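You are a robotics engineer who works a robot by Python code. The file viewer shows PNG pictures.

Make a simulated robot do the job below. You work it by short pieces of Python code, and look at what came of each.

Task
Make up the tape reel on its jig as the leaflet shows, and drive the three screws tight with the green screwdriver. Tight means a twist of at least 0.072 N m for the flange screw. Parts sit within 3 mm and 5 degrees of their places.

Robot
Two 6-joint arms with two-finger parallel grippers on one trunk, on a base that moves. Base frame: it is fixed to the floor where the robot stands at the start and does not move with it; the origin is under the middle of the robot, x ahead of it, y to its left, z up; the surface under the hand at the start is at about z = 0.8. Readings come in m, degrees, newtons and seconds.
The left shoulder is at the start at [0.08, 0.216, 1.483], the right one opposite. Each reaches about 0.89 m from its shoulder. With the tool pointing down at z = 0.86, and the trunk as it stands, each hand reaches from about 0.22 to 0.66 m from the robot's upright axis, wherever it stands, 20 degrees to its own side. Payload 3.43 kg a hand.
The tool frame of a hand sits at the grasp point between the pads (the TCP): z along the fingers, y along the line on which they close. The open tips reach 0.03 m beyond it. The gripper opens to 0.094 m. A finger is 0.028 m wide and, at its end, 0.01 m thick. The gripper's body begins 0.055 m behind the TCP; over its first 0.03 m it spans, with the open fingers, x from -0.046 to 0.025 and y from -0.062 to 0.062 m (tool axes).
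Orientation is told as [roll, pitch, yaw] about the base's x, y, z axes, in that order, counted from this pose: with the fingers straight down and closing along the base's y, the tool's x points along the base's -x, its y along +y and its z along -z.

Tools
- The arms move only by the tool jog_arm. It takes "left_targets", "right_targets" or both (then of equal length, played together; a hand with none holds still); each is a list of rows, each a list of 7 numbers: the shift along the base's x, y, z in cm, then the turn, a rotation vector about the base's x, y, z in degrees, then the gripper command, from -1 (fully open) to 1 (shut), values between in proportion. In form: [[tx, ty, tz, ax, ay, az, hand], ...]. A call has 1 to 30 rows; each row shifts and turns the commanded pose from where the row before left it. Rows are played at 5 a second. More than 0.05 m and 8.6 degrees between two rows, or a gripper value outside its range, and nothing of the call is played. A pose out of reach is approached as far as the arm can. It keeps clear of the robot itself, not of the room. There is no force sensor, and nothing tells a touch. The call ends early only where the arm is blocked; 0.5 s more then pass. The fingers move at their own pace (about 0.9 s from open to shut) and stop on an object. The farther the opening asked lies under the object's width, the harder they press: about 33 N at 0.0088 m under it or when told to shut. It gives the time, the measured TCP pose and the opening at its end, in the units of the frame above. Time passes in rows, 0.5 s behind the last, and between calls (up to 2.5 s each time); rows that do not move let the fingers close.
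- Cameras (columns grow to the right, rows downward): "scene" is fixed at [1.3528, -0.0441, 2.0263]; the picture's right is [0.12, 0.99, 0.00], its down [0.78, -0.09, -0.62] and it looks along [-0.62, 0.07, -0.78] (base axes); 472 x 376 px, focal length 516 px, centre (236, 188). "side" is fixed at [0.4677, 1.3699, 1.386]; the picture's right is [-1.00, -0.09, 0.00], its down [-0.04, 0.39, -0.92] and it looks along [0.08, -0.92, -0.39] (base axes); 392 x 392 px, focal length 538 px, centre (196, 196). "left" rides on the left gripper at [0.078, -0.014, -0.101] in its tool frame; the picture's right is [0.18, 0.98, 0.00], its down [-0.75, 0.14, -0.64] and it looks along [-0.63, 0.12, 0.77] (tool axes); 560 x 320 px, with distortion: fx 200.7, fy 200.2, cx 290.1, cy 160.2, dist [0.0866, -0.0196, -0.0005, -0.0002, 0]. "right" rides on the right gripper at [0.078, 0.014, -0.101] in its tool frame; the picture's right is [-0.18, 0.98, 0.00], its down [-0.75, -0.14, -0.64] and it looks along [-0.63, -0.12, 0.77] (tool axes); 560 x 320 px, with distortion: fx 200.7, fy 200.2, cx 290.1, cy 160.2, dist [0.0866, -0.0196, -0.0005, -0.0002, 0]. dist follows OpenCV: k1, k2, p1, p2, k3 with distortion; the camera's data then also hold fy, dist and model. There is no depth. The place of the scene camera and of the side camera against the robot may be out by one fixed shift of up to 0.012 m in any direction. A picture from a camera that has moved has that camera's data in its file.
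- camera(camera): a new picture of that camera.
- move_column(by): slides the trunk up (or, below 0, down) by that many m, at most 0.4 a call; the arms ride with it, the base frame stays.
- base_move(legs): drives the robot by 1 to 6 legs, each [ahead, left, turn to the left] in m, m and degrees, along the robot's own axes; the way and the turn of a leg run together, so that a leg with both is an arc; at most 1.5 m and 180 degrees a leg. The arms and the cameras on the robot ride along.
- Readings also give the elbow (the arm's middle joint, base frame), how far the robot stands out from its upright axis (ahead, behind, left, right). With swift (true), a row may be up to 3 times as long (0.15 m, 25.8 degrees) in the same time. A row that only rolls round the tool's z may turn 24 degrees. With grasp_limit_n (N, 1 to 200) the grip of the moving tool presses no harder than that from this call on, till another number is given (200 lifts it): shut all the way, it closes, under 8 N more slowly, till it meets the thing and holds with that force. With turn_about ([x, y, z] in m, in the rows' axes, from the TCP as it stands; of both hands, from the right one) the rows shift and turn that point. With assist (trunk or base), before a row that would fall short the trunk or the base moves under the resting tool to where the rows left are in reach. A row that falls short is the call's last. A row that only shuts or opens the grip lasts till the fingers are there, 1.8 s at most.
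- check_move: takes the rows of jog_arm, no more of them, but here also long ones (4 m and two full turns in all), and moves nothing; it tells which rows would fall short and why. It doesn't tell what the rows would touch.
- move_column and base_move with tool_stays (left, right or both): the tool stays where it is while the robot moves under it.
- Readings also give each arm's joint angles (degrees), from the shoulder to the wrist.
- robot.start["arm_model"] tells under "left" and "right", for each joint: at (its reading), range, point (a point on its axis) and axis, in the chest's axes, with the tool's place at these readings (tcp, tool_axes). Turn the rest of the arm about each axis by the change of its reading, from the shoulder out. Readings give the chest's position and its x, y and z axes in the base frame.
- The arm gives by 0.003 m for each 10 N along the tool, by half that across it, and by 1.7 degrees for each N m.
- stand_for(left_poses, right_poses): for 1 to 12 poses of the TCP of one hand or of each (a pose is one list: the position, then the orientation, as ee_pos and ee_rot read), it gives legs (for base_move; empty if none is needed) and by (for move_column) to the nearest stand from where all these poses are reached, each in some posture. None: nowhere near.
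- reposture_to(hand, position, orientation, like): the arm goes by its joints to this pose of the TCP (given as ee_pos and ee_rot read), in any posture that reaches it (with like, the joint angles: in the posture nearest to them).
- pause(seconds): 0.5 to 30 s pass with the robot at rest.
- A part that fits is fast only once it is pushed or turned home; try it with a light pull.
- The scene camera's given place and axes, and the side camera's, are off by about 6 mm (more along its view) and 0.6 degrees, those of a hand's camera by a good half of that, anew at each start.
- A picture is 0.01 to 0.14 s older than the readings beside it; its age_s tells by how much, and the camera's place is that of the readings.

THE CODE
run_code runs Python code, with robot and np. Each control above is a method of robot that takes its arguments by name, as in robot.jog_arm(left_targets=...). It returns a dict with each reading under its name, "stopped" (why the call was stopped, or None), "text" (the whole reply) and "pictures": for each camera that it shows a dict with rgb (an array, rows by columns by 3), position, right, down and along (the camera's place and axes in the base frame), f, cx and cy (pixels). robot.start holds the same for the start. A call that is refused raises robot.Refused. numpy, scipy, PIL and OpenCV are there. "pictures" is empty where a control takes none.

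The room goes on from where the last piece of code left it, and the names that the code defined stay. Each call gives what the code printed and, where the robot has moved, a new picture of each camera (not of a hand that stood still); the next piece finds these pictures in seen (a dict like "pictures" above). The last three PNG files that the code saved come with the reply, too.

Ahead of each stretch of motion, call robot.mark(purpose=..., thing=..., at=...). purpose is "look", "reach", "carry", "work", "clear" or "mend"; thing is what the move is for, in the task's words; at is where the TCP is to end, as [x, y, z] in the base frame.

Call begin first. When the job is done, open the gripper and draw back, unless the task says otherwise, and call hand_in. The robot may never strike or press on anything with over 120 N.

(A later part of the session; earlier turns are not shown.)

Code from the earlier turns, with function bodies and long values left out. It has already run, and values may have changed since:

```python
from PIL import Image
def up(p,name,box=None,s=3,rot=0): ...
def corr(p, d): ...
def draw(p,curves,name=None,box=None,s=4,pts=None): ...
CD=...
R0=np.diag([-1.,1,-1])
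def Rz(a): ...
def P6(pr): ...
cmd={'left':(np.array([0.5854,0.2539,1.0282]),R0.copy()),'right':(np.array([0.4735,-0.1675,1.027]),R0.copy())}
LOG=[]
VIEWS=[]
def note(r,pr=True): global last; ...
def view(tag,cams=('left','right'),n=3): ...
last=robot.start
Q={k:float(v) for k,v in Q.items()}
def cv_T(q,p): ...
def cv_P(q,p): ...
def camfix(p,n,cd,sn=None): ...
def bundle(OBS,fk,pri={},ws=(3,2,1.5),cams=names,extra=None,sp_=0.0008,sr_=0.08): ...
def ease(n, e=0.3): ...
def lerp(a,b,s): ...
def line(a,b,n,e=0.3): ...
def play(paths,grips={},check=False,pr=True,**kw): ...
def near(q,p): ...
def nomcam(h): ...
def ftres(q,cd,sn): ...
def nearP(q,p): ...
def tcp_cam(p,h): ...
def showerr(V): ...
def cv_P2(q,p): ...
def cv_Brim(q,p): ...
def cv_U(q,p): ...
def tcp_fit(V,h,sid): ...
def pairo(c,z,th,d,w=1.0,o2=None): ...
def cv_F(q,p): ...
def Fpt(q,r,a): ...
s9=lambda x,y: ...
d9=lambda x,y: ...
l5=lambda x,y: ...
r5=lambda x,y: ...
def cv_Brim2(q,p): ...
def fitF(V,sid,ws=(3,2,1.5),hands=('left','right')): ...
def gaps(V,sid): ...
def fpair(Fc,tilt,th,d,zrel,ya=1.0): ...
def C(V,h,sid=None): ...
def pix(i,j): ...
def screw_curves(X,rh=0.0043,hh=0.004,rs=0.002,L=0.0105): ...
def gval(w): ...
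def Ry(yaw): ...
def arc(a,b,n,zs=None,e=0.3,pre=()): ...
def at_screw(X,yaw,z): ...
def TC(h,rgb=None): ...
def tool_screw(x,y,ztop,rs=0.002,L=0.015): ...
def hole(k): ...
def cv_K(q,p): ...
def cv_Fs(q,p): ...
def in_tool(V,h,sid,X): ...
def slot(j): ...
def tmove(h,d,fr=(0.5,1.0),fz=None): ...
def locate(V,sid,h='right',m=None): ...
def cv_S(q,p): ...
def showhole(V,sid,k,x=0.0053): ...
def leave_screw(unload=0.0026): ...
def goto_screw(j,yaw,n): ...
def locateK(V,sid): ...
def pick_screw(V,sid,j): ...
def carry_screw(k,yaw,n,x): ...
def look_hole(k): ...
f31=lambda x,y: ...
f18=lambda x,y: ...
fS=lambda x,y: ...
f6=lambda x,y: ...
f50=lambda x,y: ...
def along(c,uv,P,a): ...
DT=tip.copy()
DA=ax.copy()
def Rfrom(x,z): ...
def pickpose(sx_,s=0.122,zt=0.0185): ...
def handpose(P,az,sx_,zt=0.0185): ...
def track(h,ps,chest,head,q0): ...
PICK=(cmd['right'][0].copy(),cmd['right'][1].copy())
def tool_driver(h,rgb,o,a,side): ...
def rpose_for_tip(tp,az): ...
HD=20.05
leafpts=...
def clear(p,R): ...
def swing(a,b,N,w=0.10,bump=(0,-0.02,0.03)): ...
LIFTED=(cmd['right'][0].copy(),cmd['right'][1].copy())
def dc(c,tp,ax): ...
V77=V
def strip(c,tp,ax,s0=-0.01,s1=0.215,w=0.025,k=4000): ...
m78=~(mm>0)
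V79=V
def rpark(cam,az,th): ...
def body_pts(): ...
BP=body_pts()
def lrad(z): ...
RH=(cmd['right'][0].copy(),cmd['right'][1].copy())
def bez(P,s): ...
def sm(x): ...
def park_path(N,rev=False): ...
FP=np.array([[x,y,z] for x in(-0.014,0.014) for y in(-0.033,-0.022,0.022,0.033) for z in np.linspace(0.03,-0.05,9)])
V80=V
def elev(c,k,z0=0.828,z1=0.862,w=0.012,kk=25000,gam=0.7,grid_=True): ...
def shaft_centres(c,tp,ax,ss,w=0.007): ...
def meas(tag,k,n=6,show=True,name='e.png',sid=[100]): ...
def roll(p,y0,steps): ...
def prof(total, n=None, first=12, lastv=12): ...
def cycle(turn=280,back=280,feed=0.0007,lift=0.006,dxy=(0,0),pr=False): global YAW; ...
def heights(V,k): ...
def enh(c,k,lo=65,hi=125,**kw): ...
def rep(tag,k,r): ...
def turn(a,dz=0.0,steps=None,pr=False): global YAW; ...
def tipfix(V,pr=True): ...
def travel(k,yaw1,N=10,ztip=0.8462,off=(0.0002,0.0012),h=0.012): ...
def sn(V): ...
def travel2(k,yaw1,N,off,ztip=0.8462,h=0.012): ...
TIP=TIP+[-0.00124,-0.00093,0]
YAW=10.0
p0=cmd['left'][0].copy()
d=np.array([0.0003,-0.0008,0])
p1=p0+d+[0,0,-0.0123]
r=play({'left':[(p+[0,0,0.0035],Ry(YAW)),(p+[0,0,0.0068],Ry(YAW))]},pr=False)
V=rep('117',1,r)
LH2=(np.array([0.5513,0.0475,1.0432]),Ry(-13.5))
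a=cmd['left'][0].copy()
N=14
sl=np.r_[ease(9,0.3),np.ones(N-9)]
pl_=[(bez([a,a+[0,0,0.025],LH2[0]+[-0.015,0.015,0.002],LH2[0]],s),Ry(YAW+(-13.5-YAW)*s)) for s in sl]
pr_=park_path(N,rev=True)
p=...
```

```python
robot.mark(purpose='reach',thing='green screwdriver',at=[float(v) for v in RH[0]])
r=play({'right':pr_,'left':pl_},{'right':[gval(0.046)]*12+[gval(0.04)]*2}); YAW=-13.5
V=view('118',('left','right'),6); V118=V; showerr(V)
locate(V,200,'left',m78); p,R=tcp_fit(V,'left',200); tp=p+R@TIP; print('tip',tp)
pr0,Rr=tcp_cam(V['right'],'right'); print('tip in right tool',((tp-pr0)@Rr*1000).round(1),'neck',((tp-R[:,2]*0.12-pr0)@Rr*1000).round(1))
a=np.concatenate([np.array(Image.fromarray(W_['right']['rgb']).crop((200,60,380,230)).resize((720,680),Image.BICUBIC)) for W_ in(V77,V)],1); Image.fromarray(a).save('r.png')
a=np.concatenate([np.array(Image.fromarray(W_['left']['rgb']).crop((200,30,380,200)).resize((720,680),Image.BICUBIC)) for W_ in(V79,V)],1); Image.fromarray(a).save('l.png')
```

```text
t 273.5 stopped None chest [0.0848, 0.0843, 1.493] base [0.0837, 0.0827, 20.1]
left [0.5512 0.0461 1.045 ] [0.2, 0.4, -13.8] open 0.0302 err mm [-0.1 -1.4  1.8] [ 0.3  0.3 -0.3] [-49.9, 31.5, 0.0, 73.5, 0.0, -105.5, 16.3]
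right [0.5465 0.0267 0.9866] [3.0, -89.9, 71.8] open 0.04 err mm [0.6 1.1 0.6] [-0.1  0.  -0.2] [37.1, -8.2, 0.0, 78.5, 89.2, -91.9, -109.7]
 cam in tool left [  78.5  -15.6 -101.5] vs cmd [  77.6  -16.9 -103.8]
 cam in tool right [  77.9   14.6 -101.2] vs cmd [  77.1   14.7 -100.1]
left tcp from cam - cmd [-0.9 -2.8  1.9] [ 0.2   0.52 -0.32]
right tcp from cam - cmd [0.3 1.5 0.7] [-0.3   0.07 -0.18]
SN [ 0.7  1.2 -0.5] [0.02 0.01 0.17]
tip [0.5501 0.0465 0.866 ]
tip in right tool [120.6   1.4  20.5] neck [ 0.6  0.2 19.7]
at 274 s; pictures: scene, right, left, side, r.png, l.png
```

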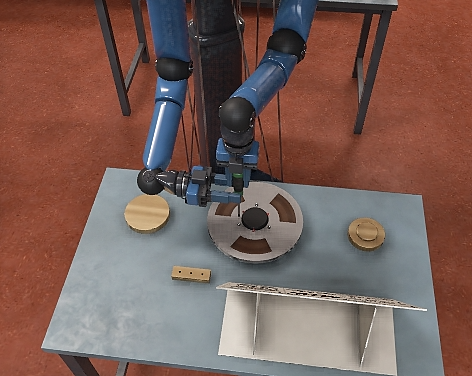

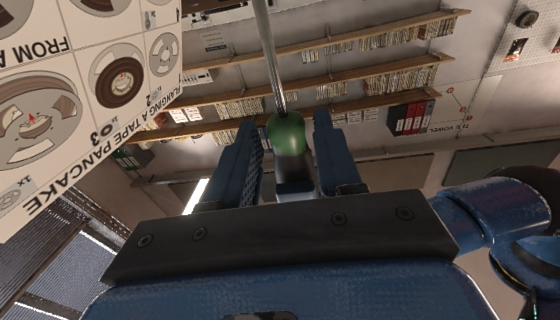

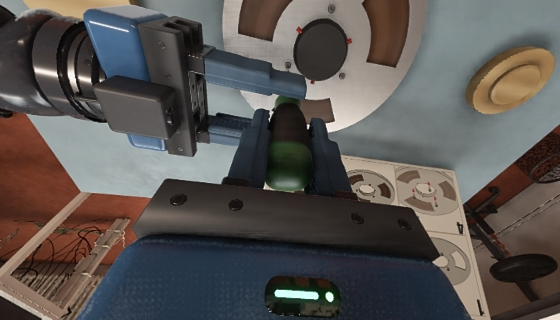

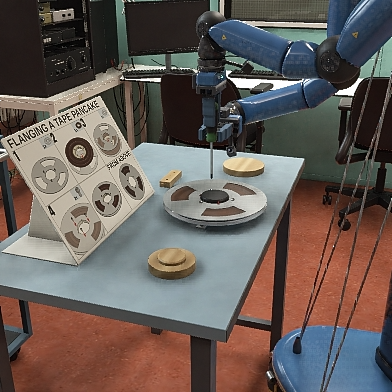

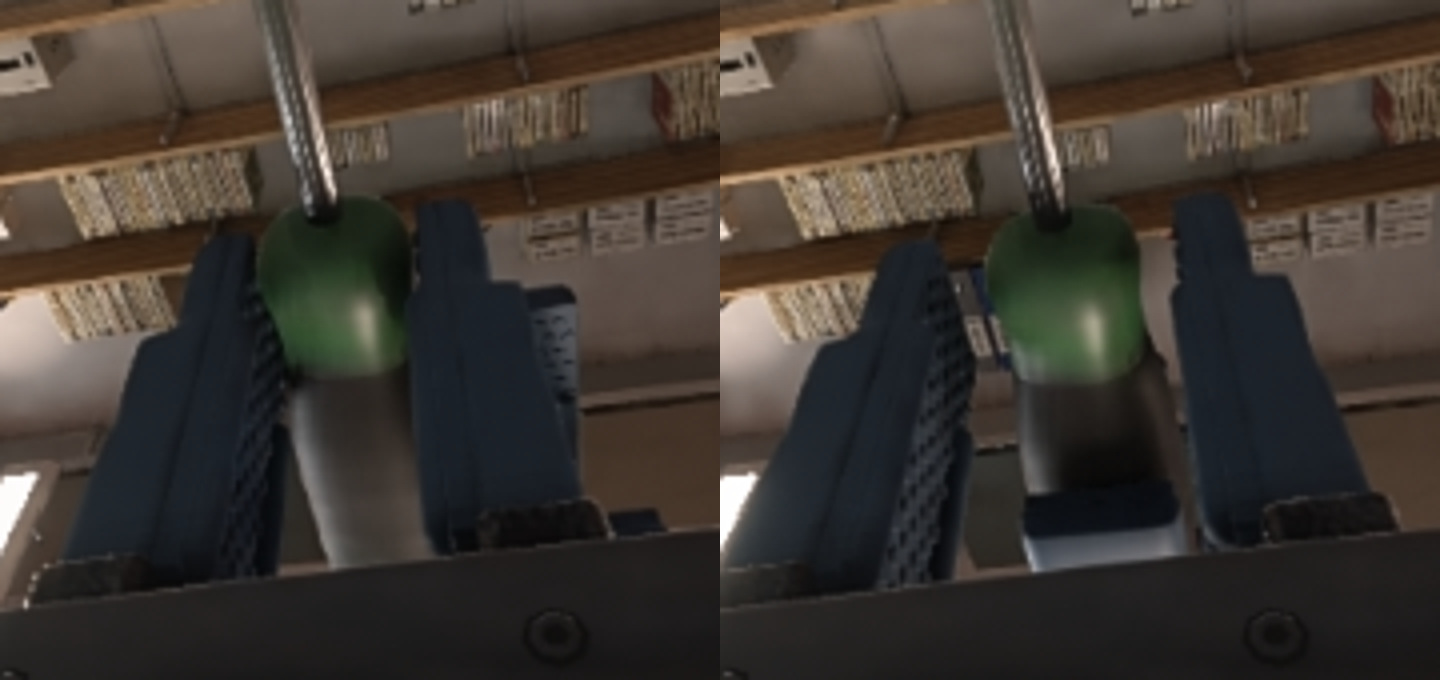

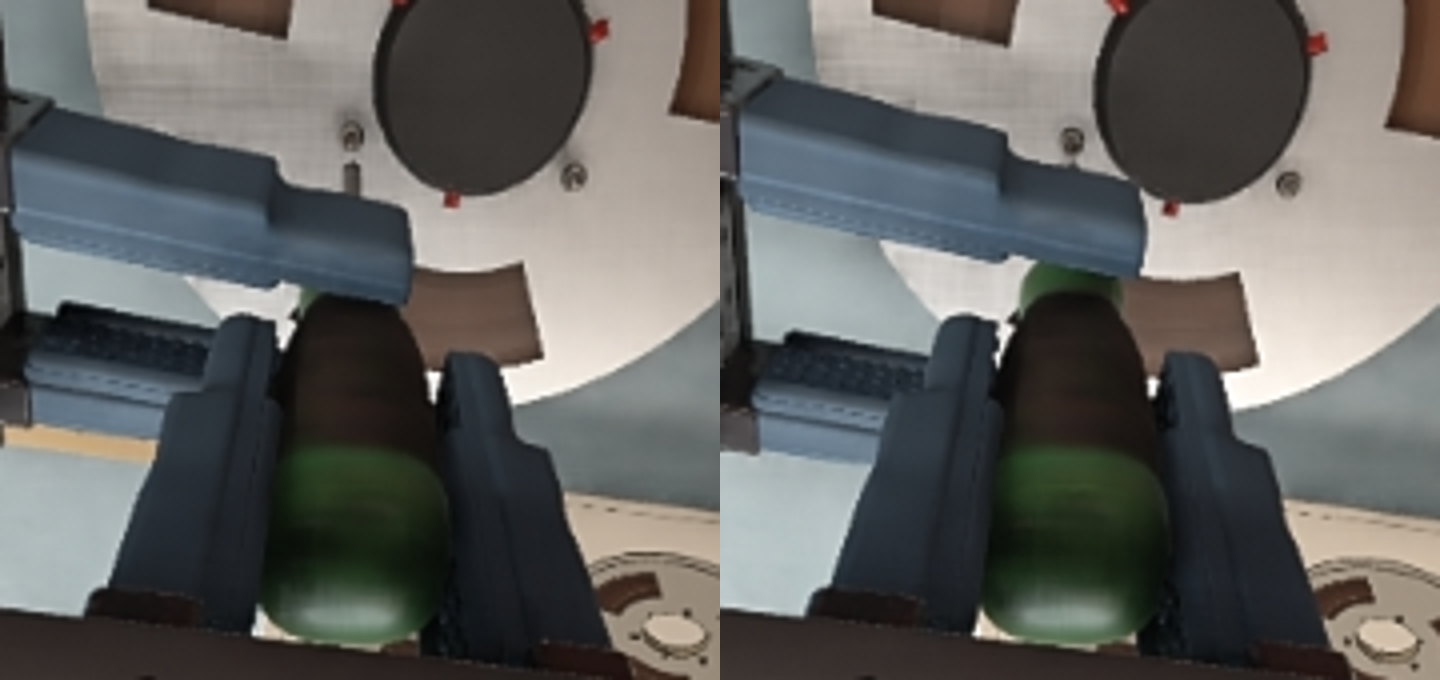

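```python
robot.mark(purpose='carry',thing='green screwdriver',at=[0.7888,-0.2143,0.8357])
r=play({'right':[cmd['right']]},{'right':1.0})
N=30
fw=[LIFTED]+swing(LIFTED,RH,28,0.10)
pr_=[RH,RH]+fw[::-1][1:]
a=cmd['left'][0].copy(); LREST=(np.array([0.52,0.335,1.05]),Ry(-13.5)); ux=cmd['left'][1][:,0]
sl=np.r_[ease(16,0.25),np.ones(N-16)]
pl_=[(bez([a,a+ux*0.10,a+ux*0.08+[0,0.10,0.005],LREST[0]],s),LREST[1]) for s in sl]
DRV=np.array([[0.1205-s,0,0.0205] for s in np.arange(0,0.2051,0.005)]); DRr=np.where(np.arange(0,0.2051,0.005)<0.1,0.003,0.016)
FPL=np.array([[x,y,z] for x in(-0.014,0,0.014) for y in(-0.036,-0.025,0.025,0.036) for z in np.linspace(0.03,-0.055,18)])
for i,((p,R),(pl,Rl)) in enumerate(zip(pr_,pl_)):
    D=p+DRV@R.T; X=np.concatenate([pl+FPL@Rl.T,pl+BP@Rl.T]); XR=p+BP@R.T
    dl=(np.linalg.norm(D[:,None]-X[None],axis=-1)-DRr[:,None]).min(); dh=np.linalg.norm(XR[:,None]-X[None],axis=-1).min()
    if i<10 or i%3==2: print(i,p.round(3),pl.round(3),'drv-left',dl.round(3),'hands',dh.round(3),'tipz',D[:,2].min().round(3),'leaf',np.linalg.norm(D[:,None]-leafpts[None],axis=-1).min().round(3),np.round(clear(p,R),3))
c=play({'right':pr_,'left':pl_},check=True)
```

```text
t 274.3 stopped None chest [0.0847, 0.0844, 1.493] base [0.0837, 0.0827, 20.1]
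left [0.5515 0.046  1.0449] [0.1, 0.1, -13.8] open 0.0302 err mm [ 0.2 -1.5  1.7] [ 0.1  0.1 -0.3] [-49.9, 31.4, 0.0, 73.7, -0.1, -105.2, 16.2]
right [0.5462 0.0267 0.9862] [-27.0, -89.9, 102.0] open 0.027 err mm [0.3 1.1 0.2] [-0.1 -0.  -0. ] [37.1, -8.1, 0.0, 78.4, 89.2, -92.0, -109.9]
0 [0.546 0.026 0.986] [0.548 0.048 1.043] drv-left 0.007 hands 0.023 tipz 0.866 leaf 0.19 [0.19  0.868]
1 [0.546 0.026 0.986] [0.54  0.051 1.043] drv-left 0.007 hands 0.016 tipz 0.866 leaf 0.19 [0.19  0.868]
2 [0.548 0.024 0.987] [0.527 0.056 1.043] drv-left 0.009 hands 0.014 tipz 0.866 leaf 0.189 [0.189 0.869]
3 [0.554 0.021 0.988] [0.512 0.065 1.044] drv-left 0.015 hands 0.011 tipz 0.868 leaf 0.186 [0.187 0.87 ]
4 [0.565 0.015 0.991] [0.499 0.079 1.044] drv-left 0.033 hands 0.033 tipz 0.871 leaf 0.18 [0.181 0.873]
5 [0.58  0.006 0.995] [0.49  0.095 1.045] drv-left 0.061 hands 0.067 tipz 0.875 leaf 0.173 [0.173 0.877]
6 [ 0.599 -0.006  0.998] [0.484 0.114 1.045] drv-left 0.104 hands 0.083 tipz 0.88 leaf 0.164 [0.158 0.882]
7 [ 0.618 -0.019  1.001] [0.482 0.137 1.046] drv-left 0.144 hands 0.114 tipz 0.885 leaf 0.155 [0.14  0.887]
8 [ 0.636 -0.033  1.003] [0.482 0.162 1.047] drv-left 0.183 hands 0.152 tipz 0.89 leaf 0.146 [0.124 0.892]
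9 [ 0.653 -0.047  1.004] [0.486 0.191 1.047] drv-left 0.221 hands 0.187 tipz 0.895 leaf 0.137 [0.111 0.897]
11 [ 0.685 -0.075  1.003] [0.499 0.257 1.049] drv-left 0.297 hands 0.26 tipz 0.903 leaf 0.112 [0.098 0.905]
14 [ 0.724 -0.116  0.996] [0.519 0.33  1.05 ] drv-left 0.377 hands 0.359 tipz 0.913 leaf 0.099 [0.084 0.913]
17 [ 0.752 -0.153  0.984] [0.52  0.335 1.05 ] drv-left 0.403 hands 0.371 tipz 0.918 leaf 0.085 [0.084 0.918]
20 [ 0.77  -0.182  0.968] [0.52  0.335 1.05 ] drv-left 0.425 hands 0.378 tipz 0.92 leaf 0.073 [0.073 0.919]
23 [ 0.78  -0.202  0.955] [0.52  0.335 1.05 ] drv-left 0.447 hands 0.404 tipz 0.919 leaf 0.068 [0.07  0.915]
26 [ 0.787 -0.212  0.946] [0.52  0.335 1.05 ] drv-left 0.467 hands 0.442 tipz 0.917 leaf 0.072 [0.075 0.912]
29 [ 0.789 -0.214  0.944] [0.52  0.335 1.05 ] drv-left 0.474 hands 0.459 tipz 0.916 leaf 0.075 [0.078 0.913]
left hand would fall short: row 10 (row 10: joint 5 at its end (1 is at the shoulder); short by 0.02 m and 0.0 degrees; no clear posture reaches the last pose from here; it does with the base 0.0 m ahead and 0.1 to the left; it does with the tool turned by [15.0, -4.0, 0.0] degrees about the base axes; with assist the robot looks for a place from which the rows are in reach) {'right_targets': (np.float64(2.34), np.float64(7.46)), 'left_targets': (np.float64(3.55), np.float64(0.0))}
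at 274 s; pictures: scene, right, side
```

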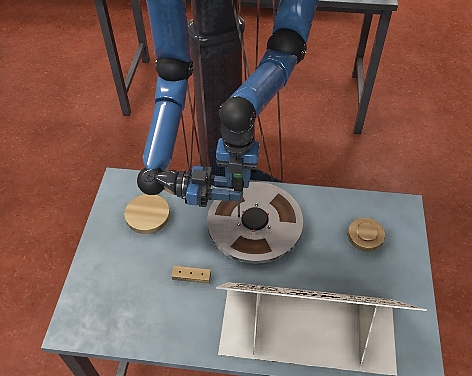

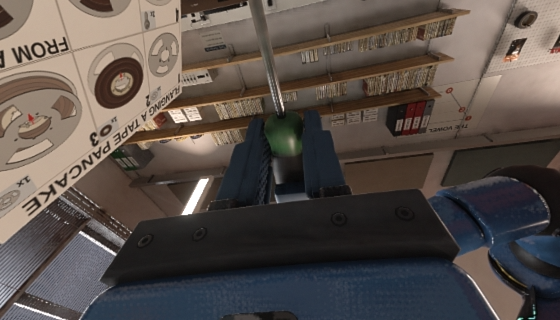

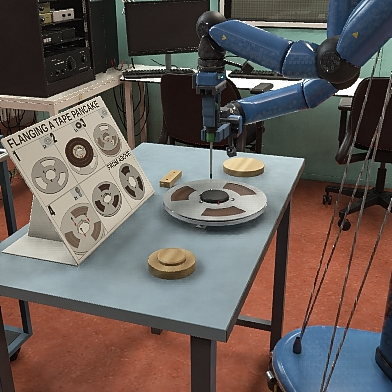

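```python
fw=[LIFTED]+swing(LIFTED,RH,26,0.10)
pr_=[RH]*4+fw[::-1][1:]; N=len(pr_)
LREST=(np.array([0.565,0.335,1.035]),Ry(-13.5))
sl=np.r_[0,ease(15,0.25),np.ones(N-16)]
pl_=[(bez([a,a+ux*0.10,np.array([0.50,0.13,1.038]),LREST[0]],s),LREST[1]) for s in sl]
for i,((p,R),(pl,Rl)) in enumerate(zip(pr_,pl_)):
    D=p+DRV@R.T; X=np.concatenate([pl+FPL@Rl.T,pl+BP@Rl.T]); XR=p+BP@R.T
    dl=(np.linalg.norm(D[:,None]-X[None],axis=-1)-DRr[:,None]).min(); dh=np.linalg.norm(XR[:,None]-X[None],axis=-1).min()
    if i<12: print(i,p.round(3),pl.round(3),'drv-left',dl.round(3),'hands',dh.round(3))
print([q[0][5] for q in track('left',pl_[:17],np.array(last['chest position']),HD,np.array(last['left_joint angles']))])
print('left-leaflet',clear(*LREST),clear(LREST[0]-[0,0,0.11],LREST[1]))
c=play({'right':pr_,'left':pl_},check=True)
```

```text
0 [0.546 0.026 0.986] [0.551 0.048 1.043] drv-left 0.007 hands 0.025
1 [0.546 0.026 0.986] [0.548 0.048 1.043] drv-left 0.007 hands 0.022
2 [0.546 0.026 0.986] [0.538 0.051 1.043] drv-left 0.007 hands 0.016
3 [0.546 0.026 0.986] [0.525 0.056 1.043] drv-left 0.009 hands 0.015
4 [0.548 0.024 0.987] [0.511 0.065 1.043] drv-left 0.013 hands 0.013
5 [0.556 0.02  0.989] [0.501 0.078 1.042] drv-left 0.026 hands 0.021
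6 [0.568 0.013 0.992] [0.496 0.093 1.041] drv-left 0.044 hands 0.046
7 [0.585 0.003 0.996] [0.496 0.112 1.041] drv-left 0.071 hands 0.074
8 [ 0.606 -0.011  0.999] [0.5   0.135 1.04 ] drv-left 0.109 hands 0.1
9 [ 0.626 -0.025  1.002] [0.507 0.163 1.039] drv-left 0.15 hands 0.133
10 [ 0.645 -0.04   1.004] [0.518 0.196 1.038] drv-left 0.191 hands 0.172
11 [ 0.664 -0.055  1.004] [0.531 0.234 1.037] drv-left 0.235 hands 0.216
[np.float64(-104.8), np.float64(-105.2), np.float64(-106.3), np.float64(-107.8), np.float64(-109.4), np.float64(-110.6), np.float64(-111.5), np.float64(-112.0), np.float64(-112.3), np.float64(-112.4), np.float64(-112.2), np.float64(-111.7), np.float64(-111.0), np.float64(-110.2), np.float64(-109.5), np.float64(-109.3), np.float64(-109.3)]
left-leaflet (np.float64(0.22731720121501992), np.float64(1.005)) (np.float64(0.1774920450131834), np.float64(0.8949999999999999))
every row is in reach {'right_targets': (np.float64(2.5), np.float64(8.03)), 'left_targets': (np.float64(4.29), np.float64(0.0))}
at 274 s; pictures: scene, side
```

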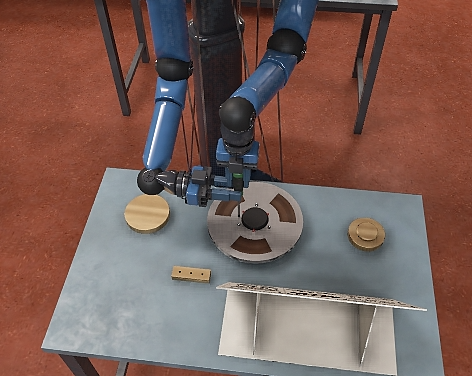

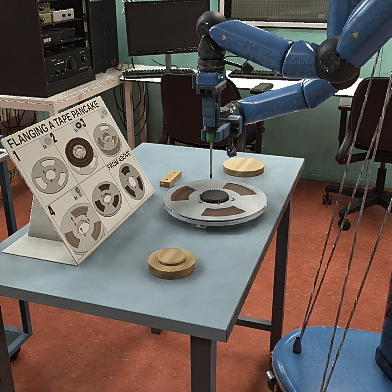

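```python
pl_[0]=(cmd['left'][0].copy(),cmd['left'][1].copy())
gl=[gval(0.05)]*7+list(np.linspace(gval(0.05),-1,6))+[-1]*(N-13)
r=play({'right':pr_,'left':pl_},{'left':gl,'right':1.0})
V=view('119',('left','right','side','scene'),6); V119=V; showerr(V)
p,R=tcp_cam(V['right'],'right'); tp=p+R@[0.1205,0,0.0205]; print(tp)
c=C(V,'right'); draw(c,dc(c,tp,R[:,0]),'r.png',(160,0,420,220),5)
```

```text
t 281.2 stopped None chest [0.085, 0.0842, 1.493] base [0.0837, 0.0827, 20.1]
left [0.5658 0.3334 1.0334] [-0.1, 0.2, -13.8] open 0.0938 err mm [ 0.8 -1.6 -1.6] [-0.   0.2 -0.3] [-17.4, 21.6, 0.0, 87.6, 0.1, -109.3, -16.3]
right [ 0.7892 -0.2148  0.9459] [0.2, -3.1, -96.0] open 0.0271 err mm [ 0.4 -0.5  2.2] [ 0.2 -0.2 -0.2] [31.3, 39.4, 0.0, 41.4, -3.1, -80.3, 84.9]
 cam in tool left [  77.1  -14.3 -102.1] vs cmd [  75.7  -15.1 -100.8]
 cam in tool right [ 75.6  13.6 -99. ] vs cmd [  74.5   13.9 -101.5]
left tcp from cam - cmd [ 1.9 -2.2 -0.7] [-0.18  0.26 -0.35]
right tcp from cam - cmd [-0.3 -3.2 -0. ] [ 0.26 -0.31 -0.05]
[ 0.8008 -0.0989  0.9169]
at 281 s; pictures: scene, right, left, side, r.png
```

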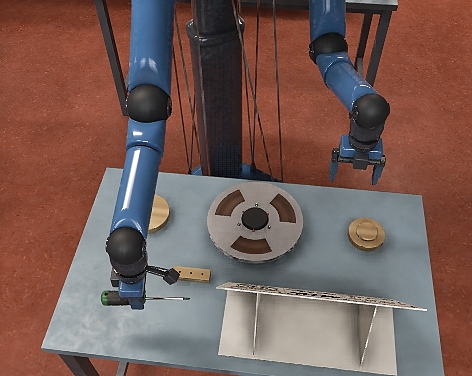

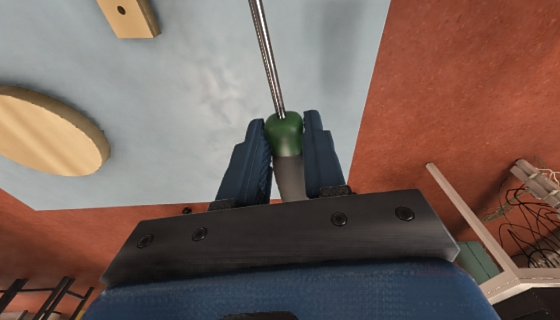

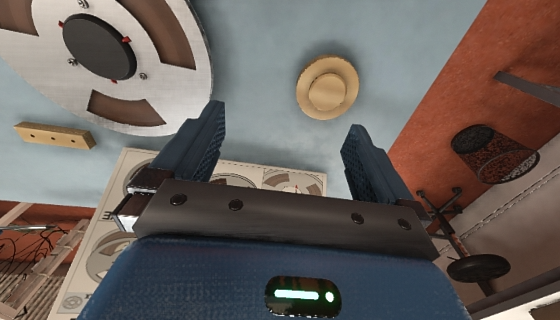

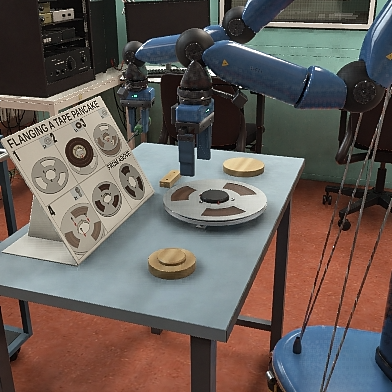

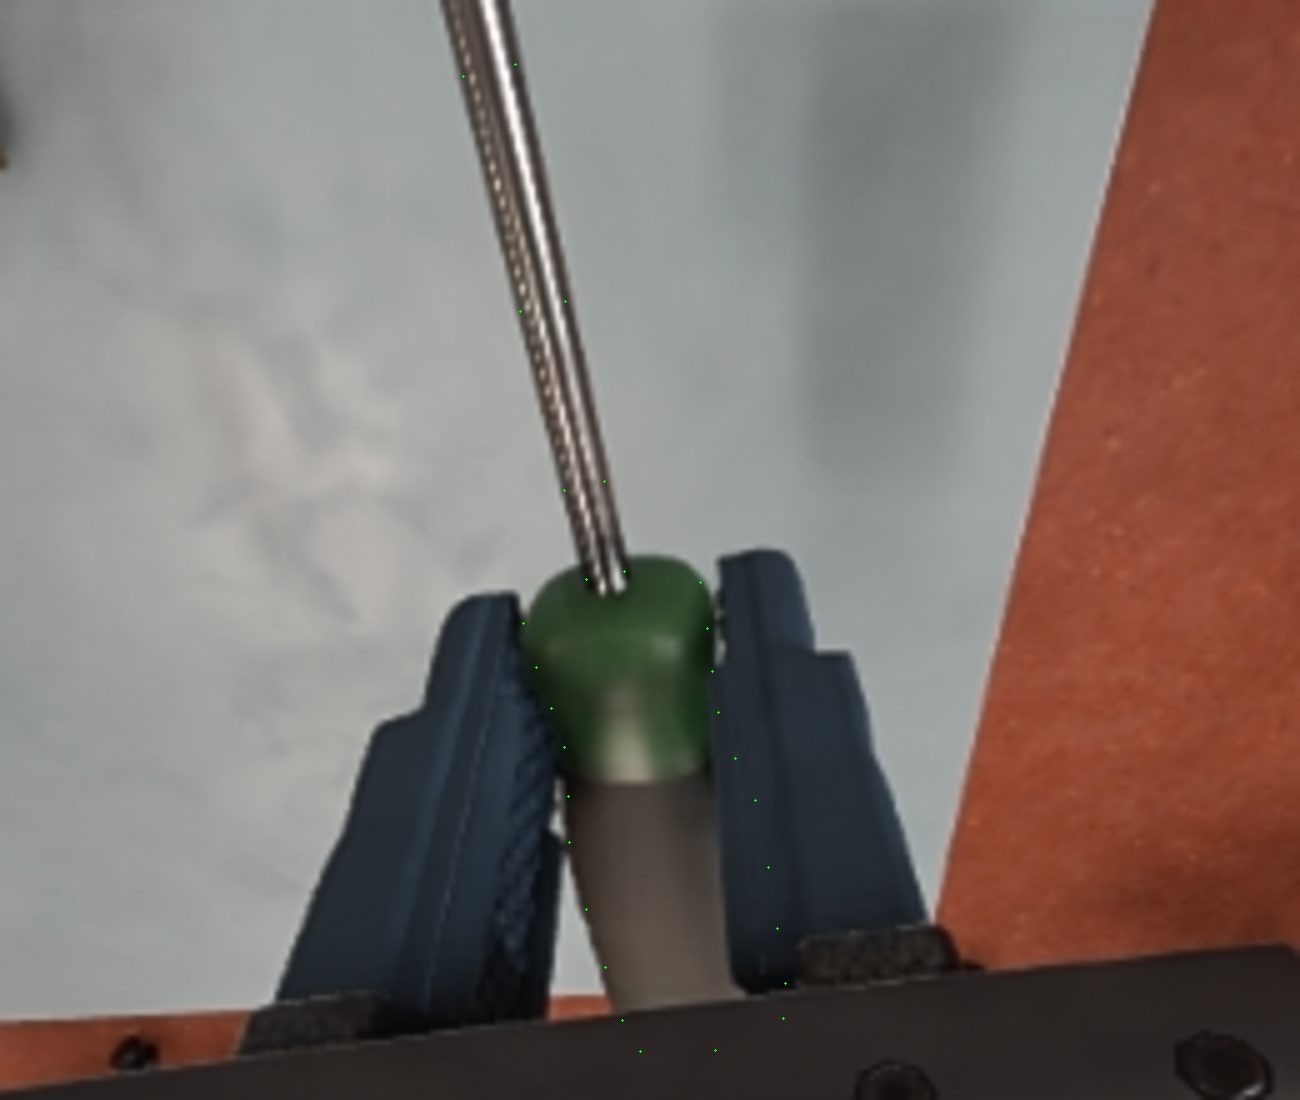

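```python
robot.mark(purpose='carry',thing='green screwdriver',at=[0.7888,-0.2143,0.8325])
r=robot.move_column(by=-0.109)
for h in cmd: cmd[h]=(cmd[h][0]+[0,0,-0.109],cmd[h][1])
note(r)
V=view('120',('right','side','scene'),6); V120=V; showerr(V)
Vp=[W_ for W_ in VIEWS if W_['tag']=='atdriver'][-1]
a=np.concatenate([np.array(Image.fromarray(W_['right']['rgb']).crop((160,0,420,220)).resize((780,660),Image.BICUBIC)) for W_ in(Vp,V)],1); Image.fromarray(a).save('r.png')
print(Vp['right']['position'],V['right']['position'])
```

```text
t 283.2 stopped None chest [0.0853, 0.0844, 1.3867] base [0.0837, 0.0827, 20.1]
left [0.5666 0.3342 0.9263] [-0.1, 0.2, -13.8] open 0.0938 err mm [ 1.6 -0.8  0.3] [-0.   0.2 -0.3] [-17.4, 21.6, 0.0, 87.3, 0.1, -108.9, -16.3]
right [ 0.7877 -0.2157  0.8355] [0.3, -3.1, -95.8] open 0.027 err mm [-1.1 -1.4  0.8] [ 0.2 -0.3  0. ] [31.3, 39.6, 0.0, 40.7, -3.1, -79.7, 84.9]
 cam in tool right [  77.6   14.7 -101.4] vs cmd [  75.6   13.2 -102.4]
right tcp from cam - cmd [-0.7 -1.9  0.8] [ 0.34 -0.37  0.07]
[ 0.8123 -0.1317  0.9312] [ 0.8102 -0.1346  0.9326]
at 283 s; pictures: scene, right, left, side, r.png
```

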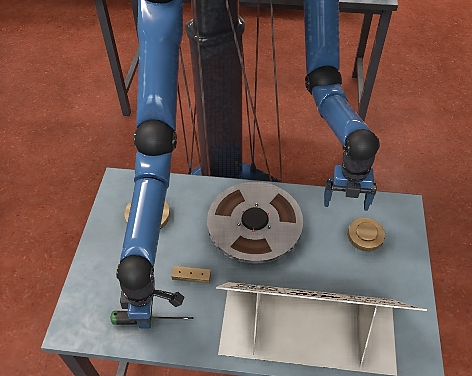

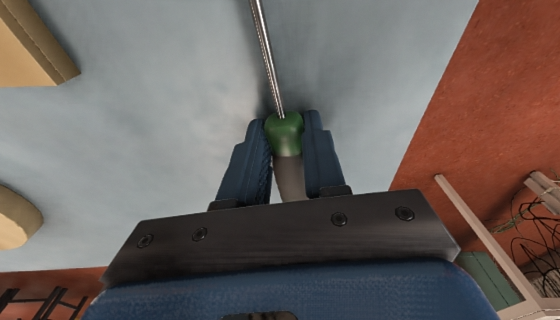

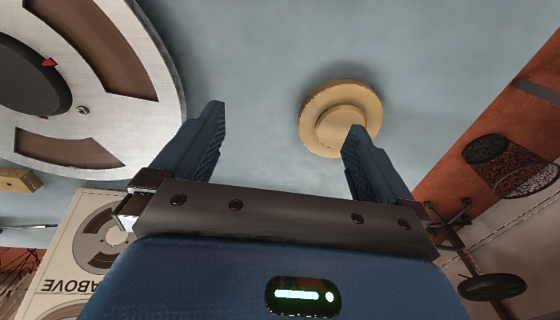

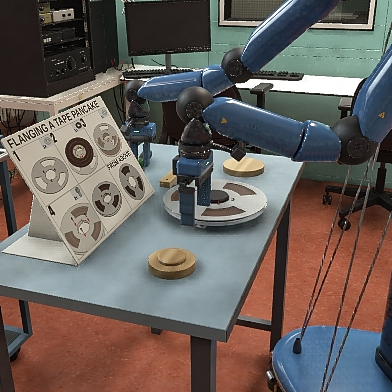

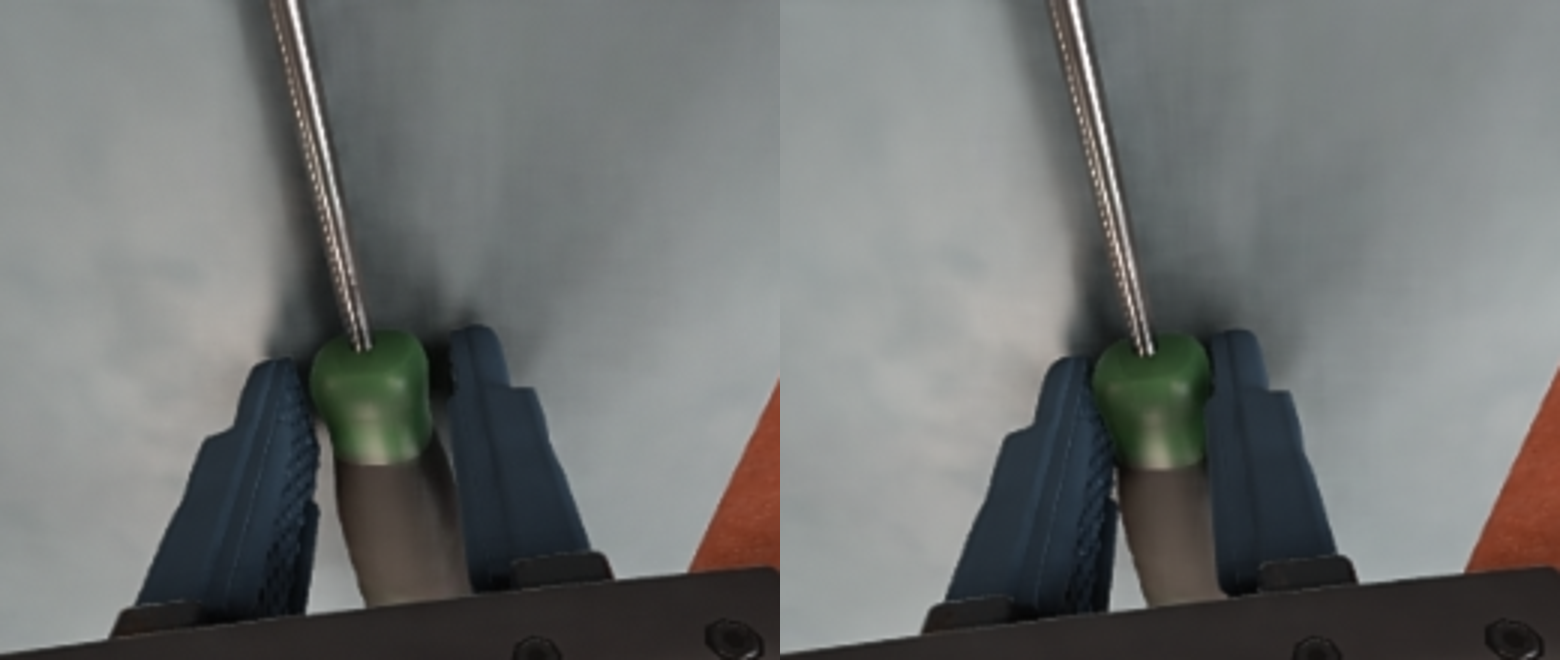

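```python
p,R=cmd['right']; pd=p+[0.0005,0.0005,-0.0033]
r=play({'right':[(p+(pd-p)*0.65,R),(pd,R)]})
RREST=(np.array([0.64,-0.26,0.96]),Rz(-95.8)@R0)
ps=[(pd,R)]+[(bez([pd,pd+[0,0,0.07],RREST[0]+[0.07,0.02,0],RREST[0]],s),lerp((pd,R),RREST,s)[1]) for s in ease(10,0.3)]
c=play({'right':ps},check=True)
if 'every row' in c['text']:
    robot.mark(purpose='clear',thing='green screwdriver',at=[float(v) for v in RREST[0]])
    r=play({'right':ps},{'right':[gval(0.05)]*4+list(np.linspace(gval(0.05),-1,5))+[-1]*2})
    V=view('121',('left','right','side','scene'),8); V121=V
    s0=robot.start['pictures']
    a=np.concatenate([np.array(Image.fromarray(W_['scene']['rgb']).crop((30,140,450,376)).resize((1260,708),Image.BICUBIC)) for W_ in(s0,V)],0); Image.fromarray(a).save('sc.png')
    up(V['side'],'s.png',(130,140,300,250),8)
```

```text
t 283.8 stopped None chest [0.0854, 0.0845, 1.3867] base [0.0837, 0.0827, 20.1]
left [0.5665 0.3343 0.9259] [-0.1, 0.2, -13.8] open 0.0938 err mm [ 1.5 -0.7 -0.1] [-0.   0.2 -0.3] [-17.4, 21.6, 0.0, 87.3, 0.1, -108.9, -16.3]
right [ 0.789  -0.2154  0.8325] [0.3, -3.1, -95.9] open 0.027 err mm [-0.3 -1.6  1.1] [ 0.2 -0.3 -0.1] [31.3, 40.1, 0.0, 39.2, -3.2, -78.7, 85.0]
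right hand would fall short: row 9, 10 (row 9: joint 5 at its end (1 is at the shoulder); short by 0.009 m and 0.0 degrees; the last pose is in reach with the trunk moved by 0.05 m; with assist the robot looks for a place from which the rows are in reach) {'right_targets': (np.float64(3.3), np.float64(0.48))}
at 284 s; pictures: scene, side
```

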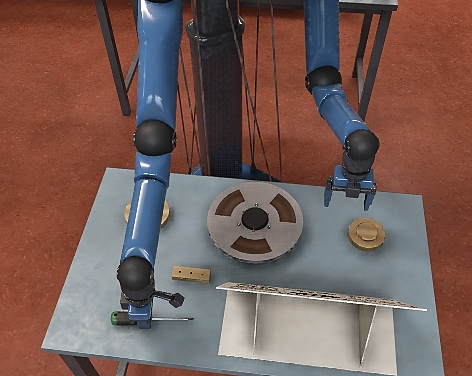

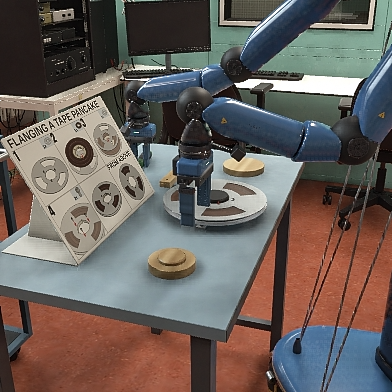

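```python
RREST=(np.array([0.70,-0.26,0.945]),Rz(-95.8)@R0)
ps=[(pd,R)]+[(bez([pd,pd+[0,0,0.07],RREST[0]+[0.045,0.022,0],RREST[0]],s),lerp((pd,R),RREST,s)[1]) for s in ease(9,0.3)]
c=play({'right':ps},check=True)
if 'every row' in c['text']:
    robot.mark(purpose='clear',thing='green screwdriver',at=[float(v) for v in RREST[0]])
    r=play({'right':ps},{'right':[gval(0.05)]*4+list(np.linspace(gval(0.05),-1,4))+[-1]*2})
    V=view('121',('left','right','side','scene'),8); V121=V
    s0=robot.start['pictures']
    a=np.concatenate([np.array(Image.fromarray(W_['scene']['rgb']).crop((30,140,450,376)).resize((1260,708),Image.BICUBIC)) for W_ in(s0,V)],0); Image.fromarray(a).save('sc.png')
    up(V['side'],'s.png',(130,140,300,250),8)
```

```text
every row is in reach {'right_targets': (np.float64(2.74), np.float64(0.53))}
t 286.6 stopped None chest [0.0854, 0.0843, 1.3866] base [0.0837, 0.0827, 20.1]
left [0.5665 0.3342 0.9258] [-0.1, 0.2, -13.8] open 0.0938 err mm [ 1.5 -0.8 -0.2] [-0.   0.2 -0.3] [-17.4, 21.6, 0.0, 87.3, 0.1, -108.9, -16.3]
right [ 0.7011 -0.2613  0.9459] [0.3, -0.1, -95.7] open 0.094 err mm [ 1.1 -1.3  0.9] [-0.1 -0.3  0.1] [39.9, 24.8, 0.0, 86.1, 0.0, -110.5, 75.7]
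 cam in tool left [  79.4  -13.9 -100.3] vs cmd [  77.4  -13.8 -100.4]
 cam in tool right [  77.6   13.7 -101.4] vs cmd [  76.6   14.2 -102.2]
at 287 s; pictures: scene, right, side, sc.png, s.png
```

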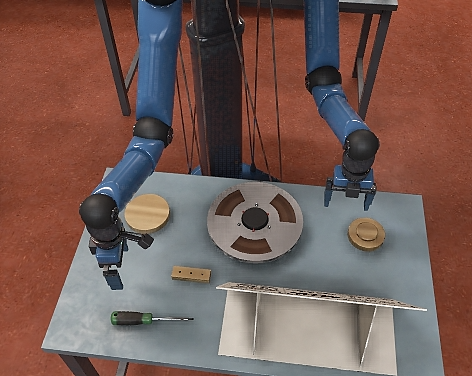

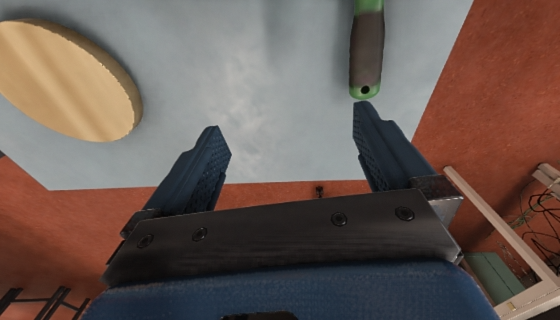

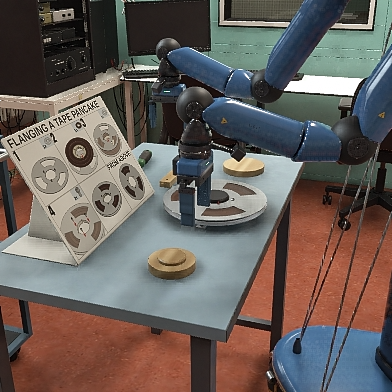

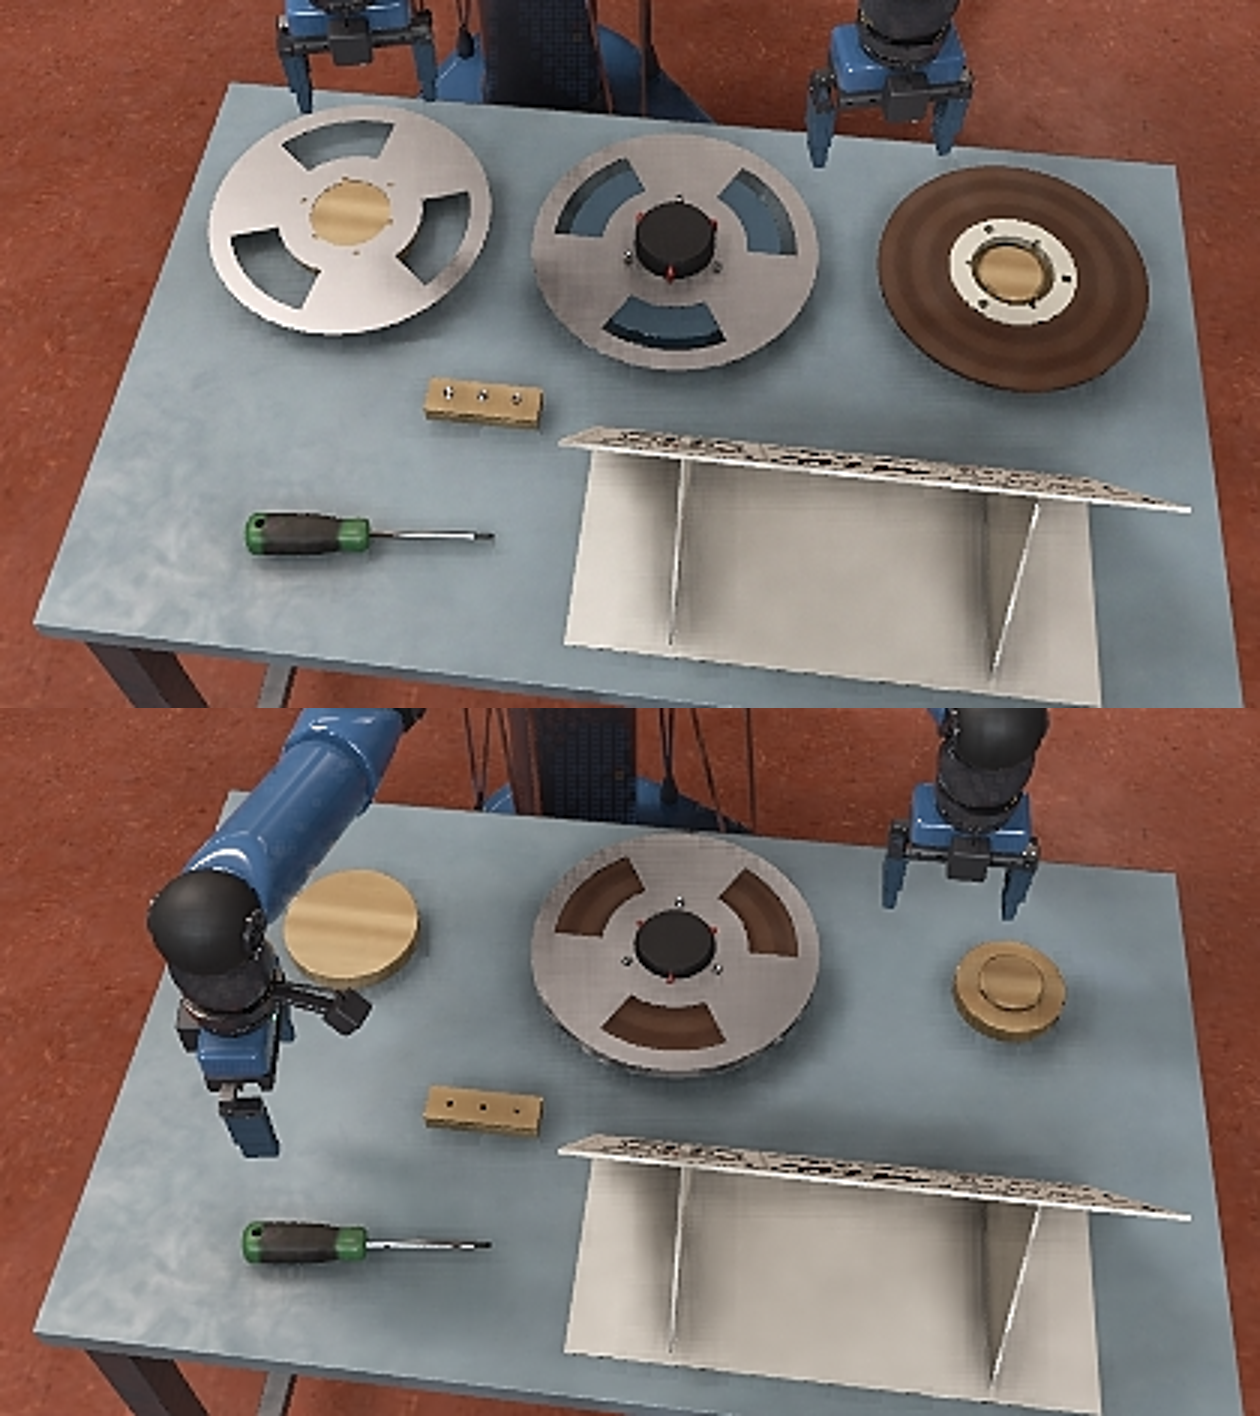

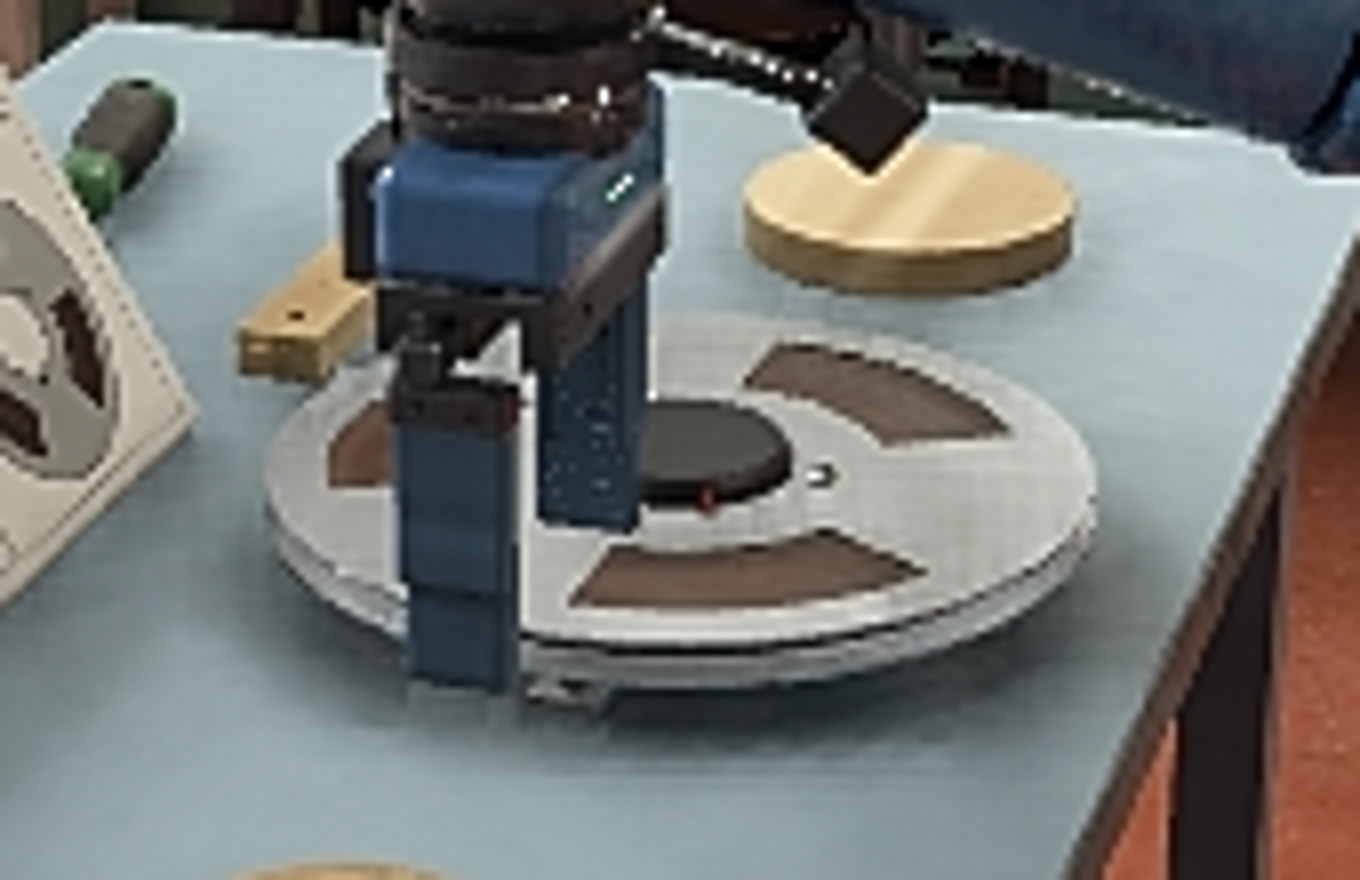

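```python
V117=[W_ for W_ in VIEWS if W_['tag']=='117'][0]
a=[np.array(Image.fromarray((255*(W_['right']['rgb']/255.)**0.7).astype(np.uint8)).crop((220,0,560,130)).resize((1360,520),Image.BICUBIC).rotate(180)) for W_ in (V80,V117)]
Image.fromarray(np.concatenate(a,0)).save('r.png')
up(V121['side'],'s.png',(0,90,160,275),7)
cC=corr(V121['scene'],CD['scene']); draw(cC,cv_Fs(Q,cC),'sc.png',(195,170,315,275),10)
```

```text
at 287 s; pictures: r.png, s.png, sc.png
```

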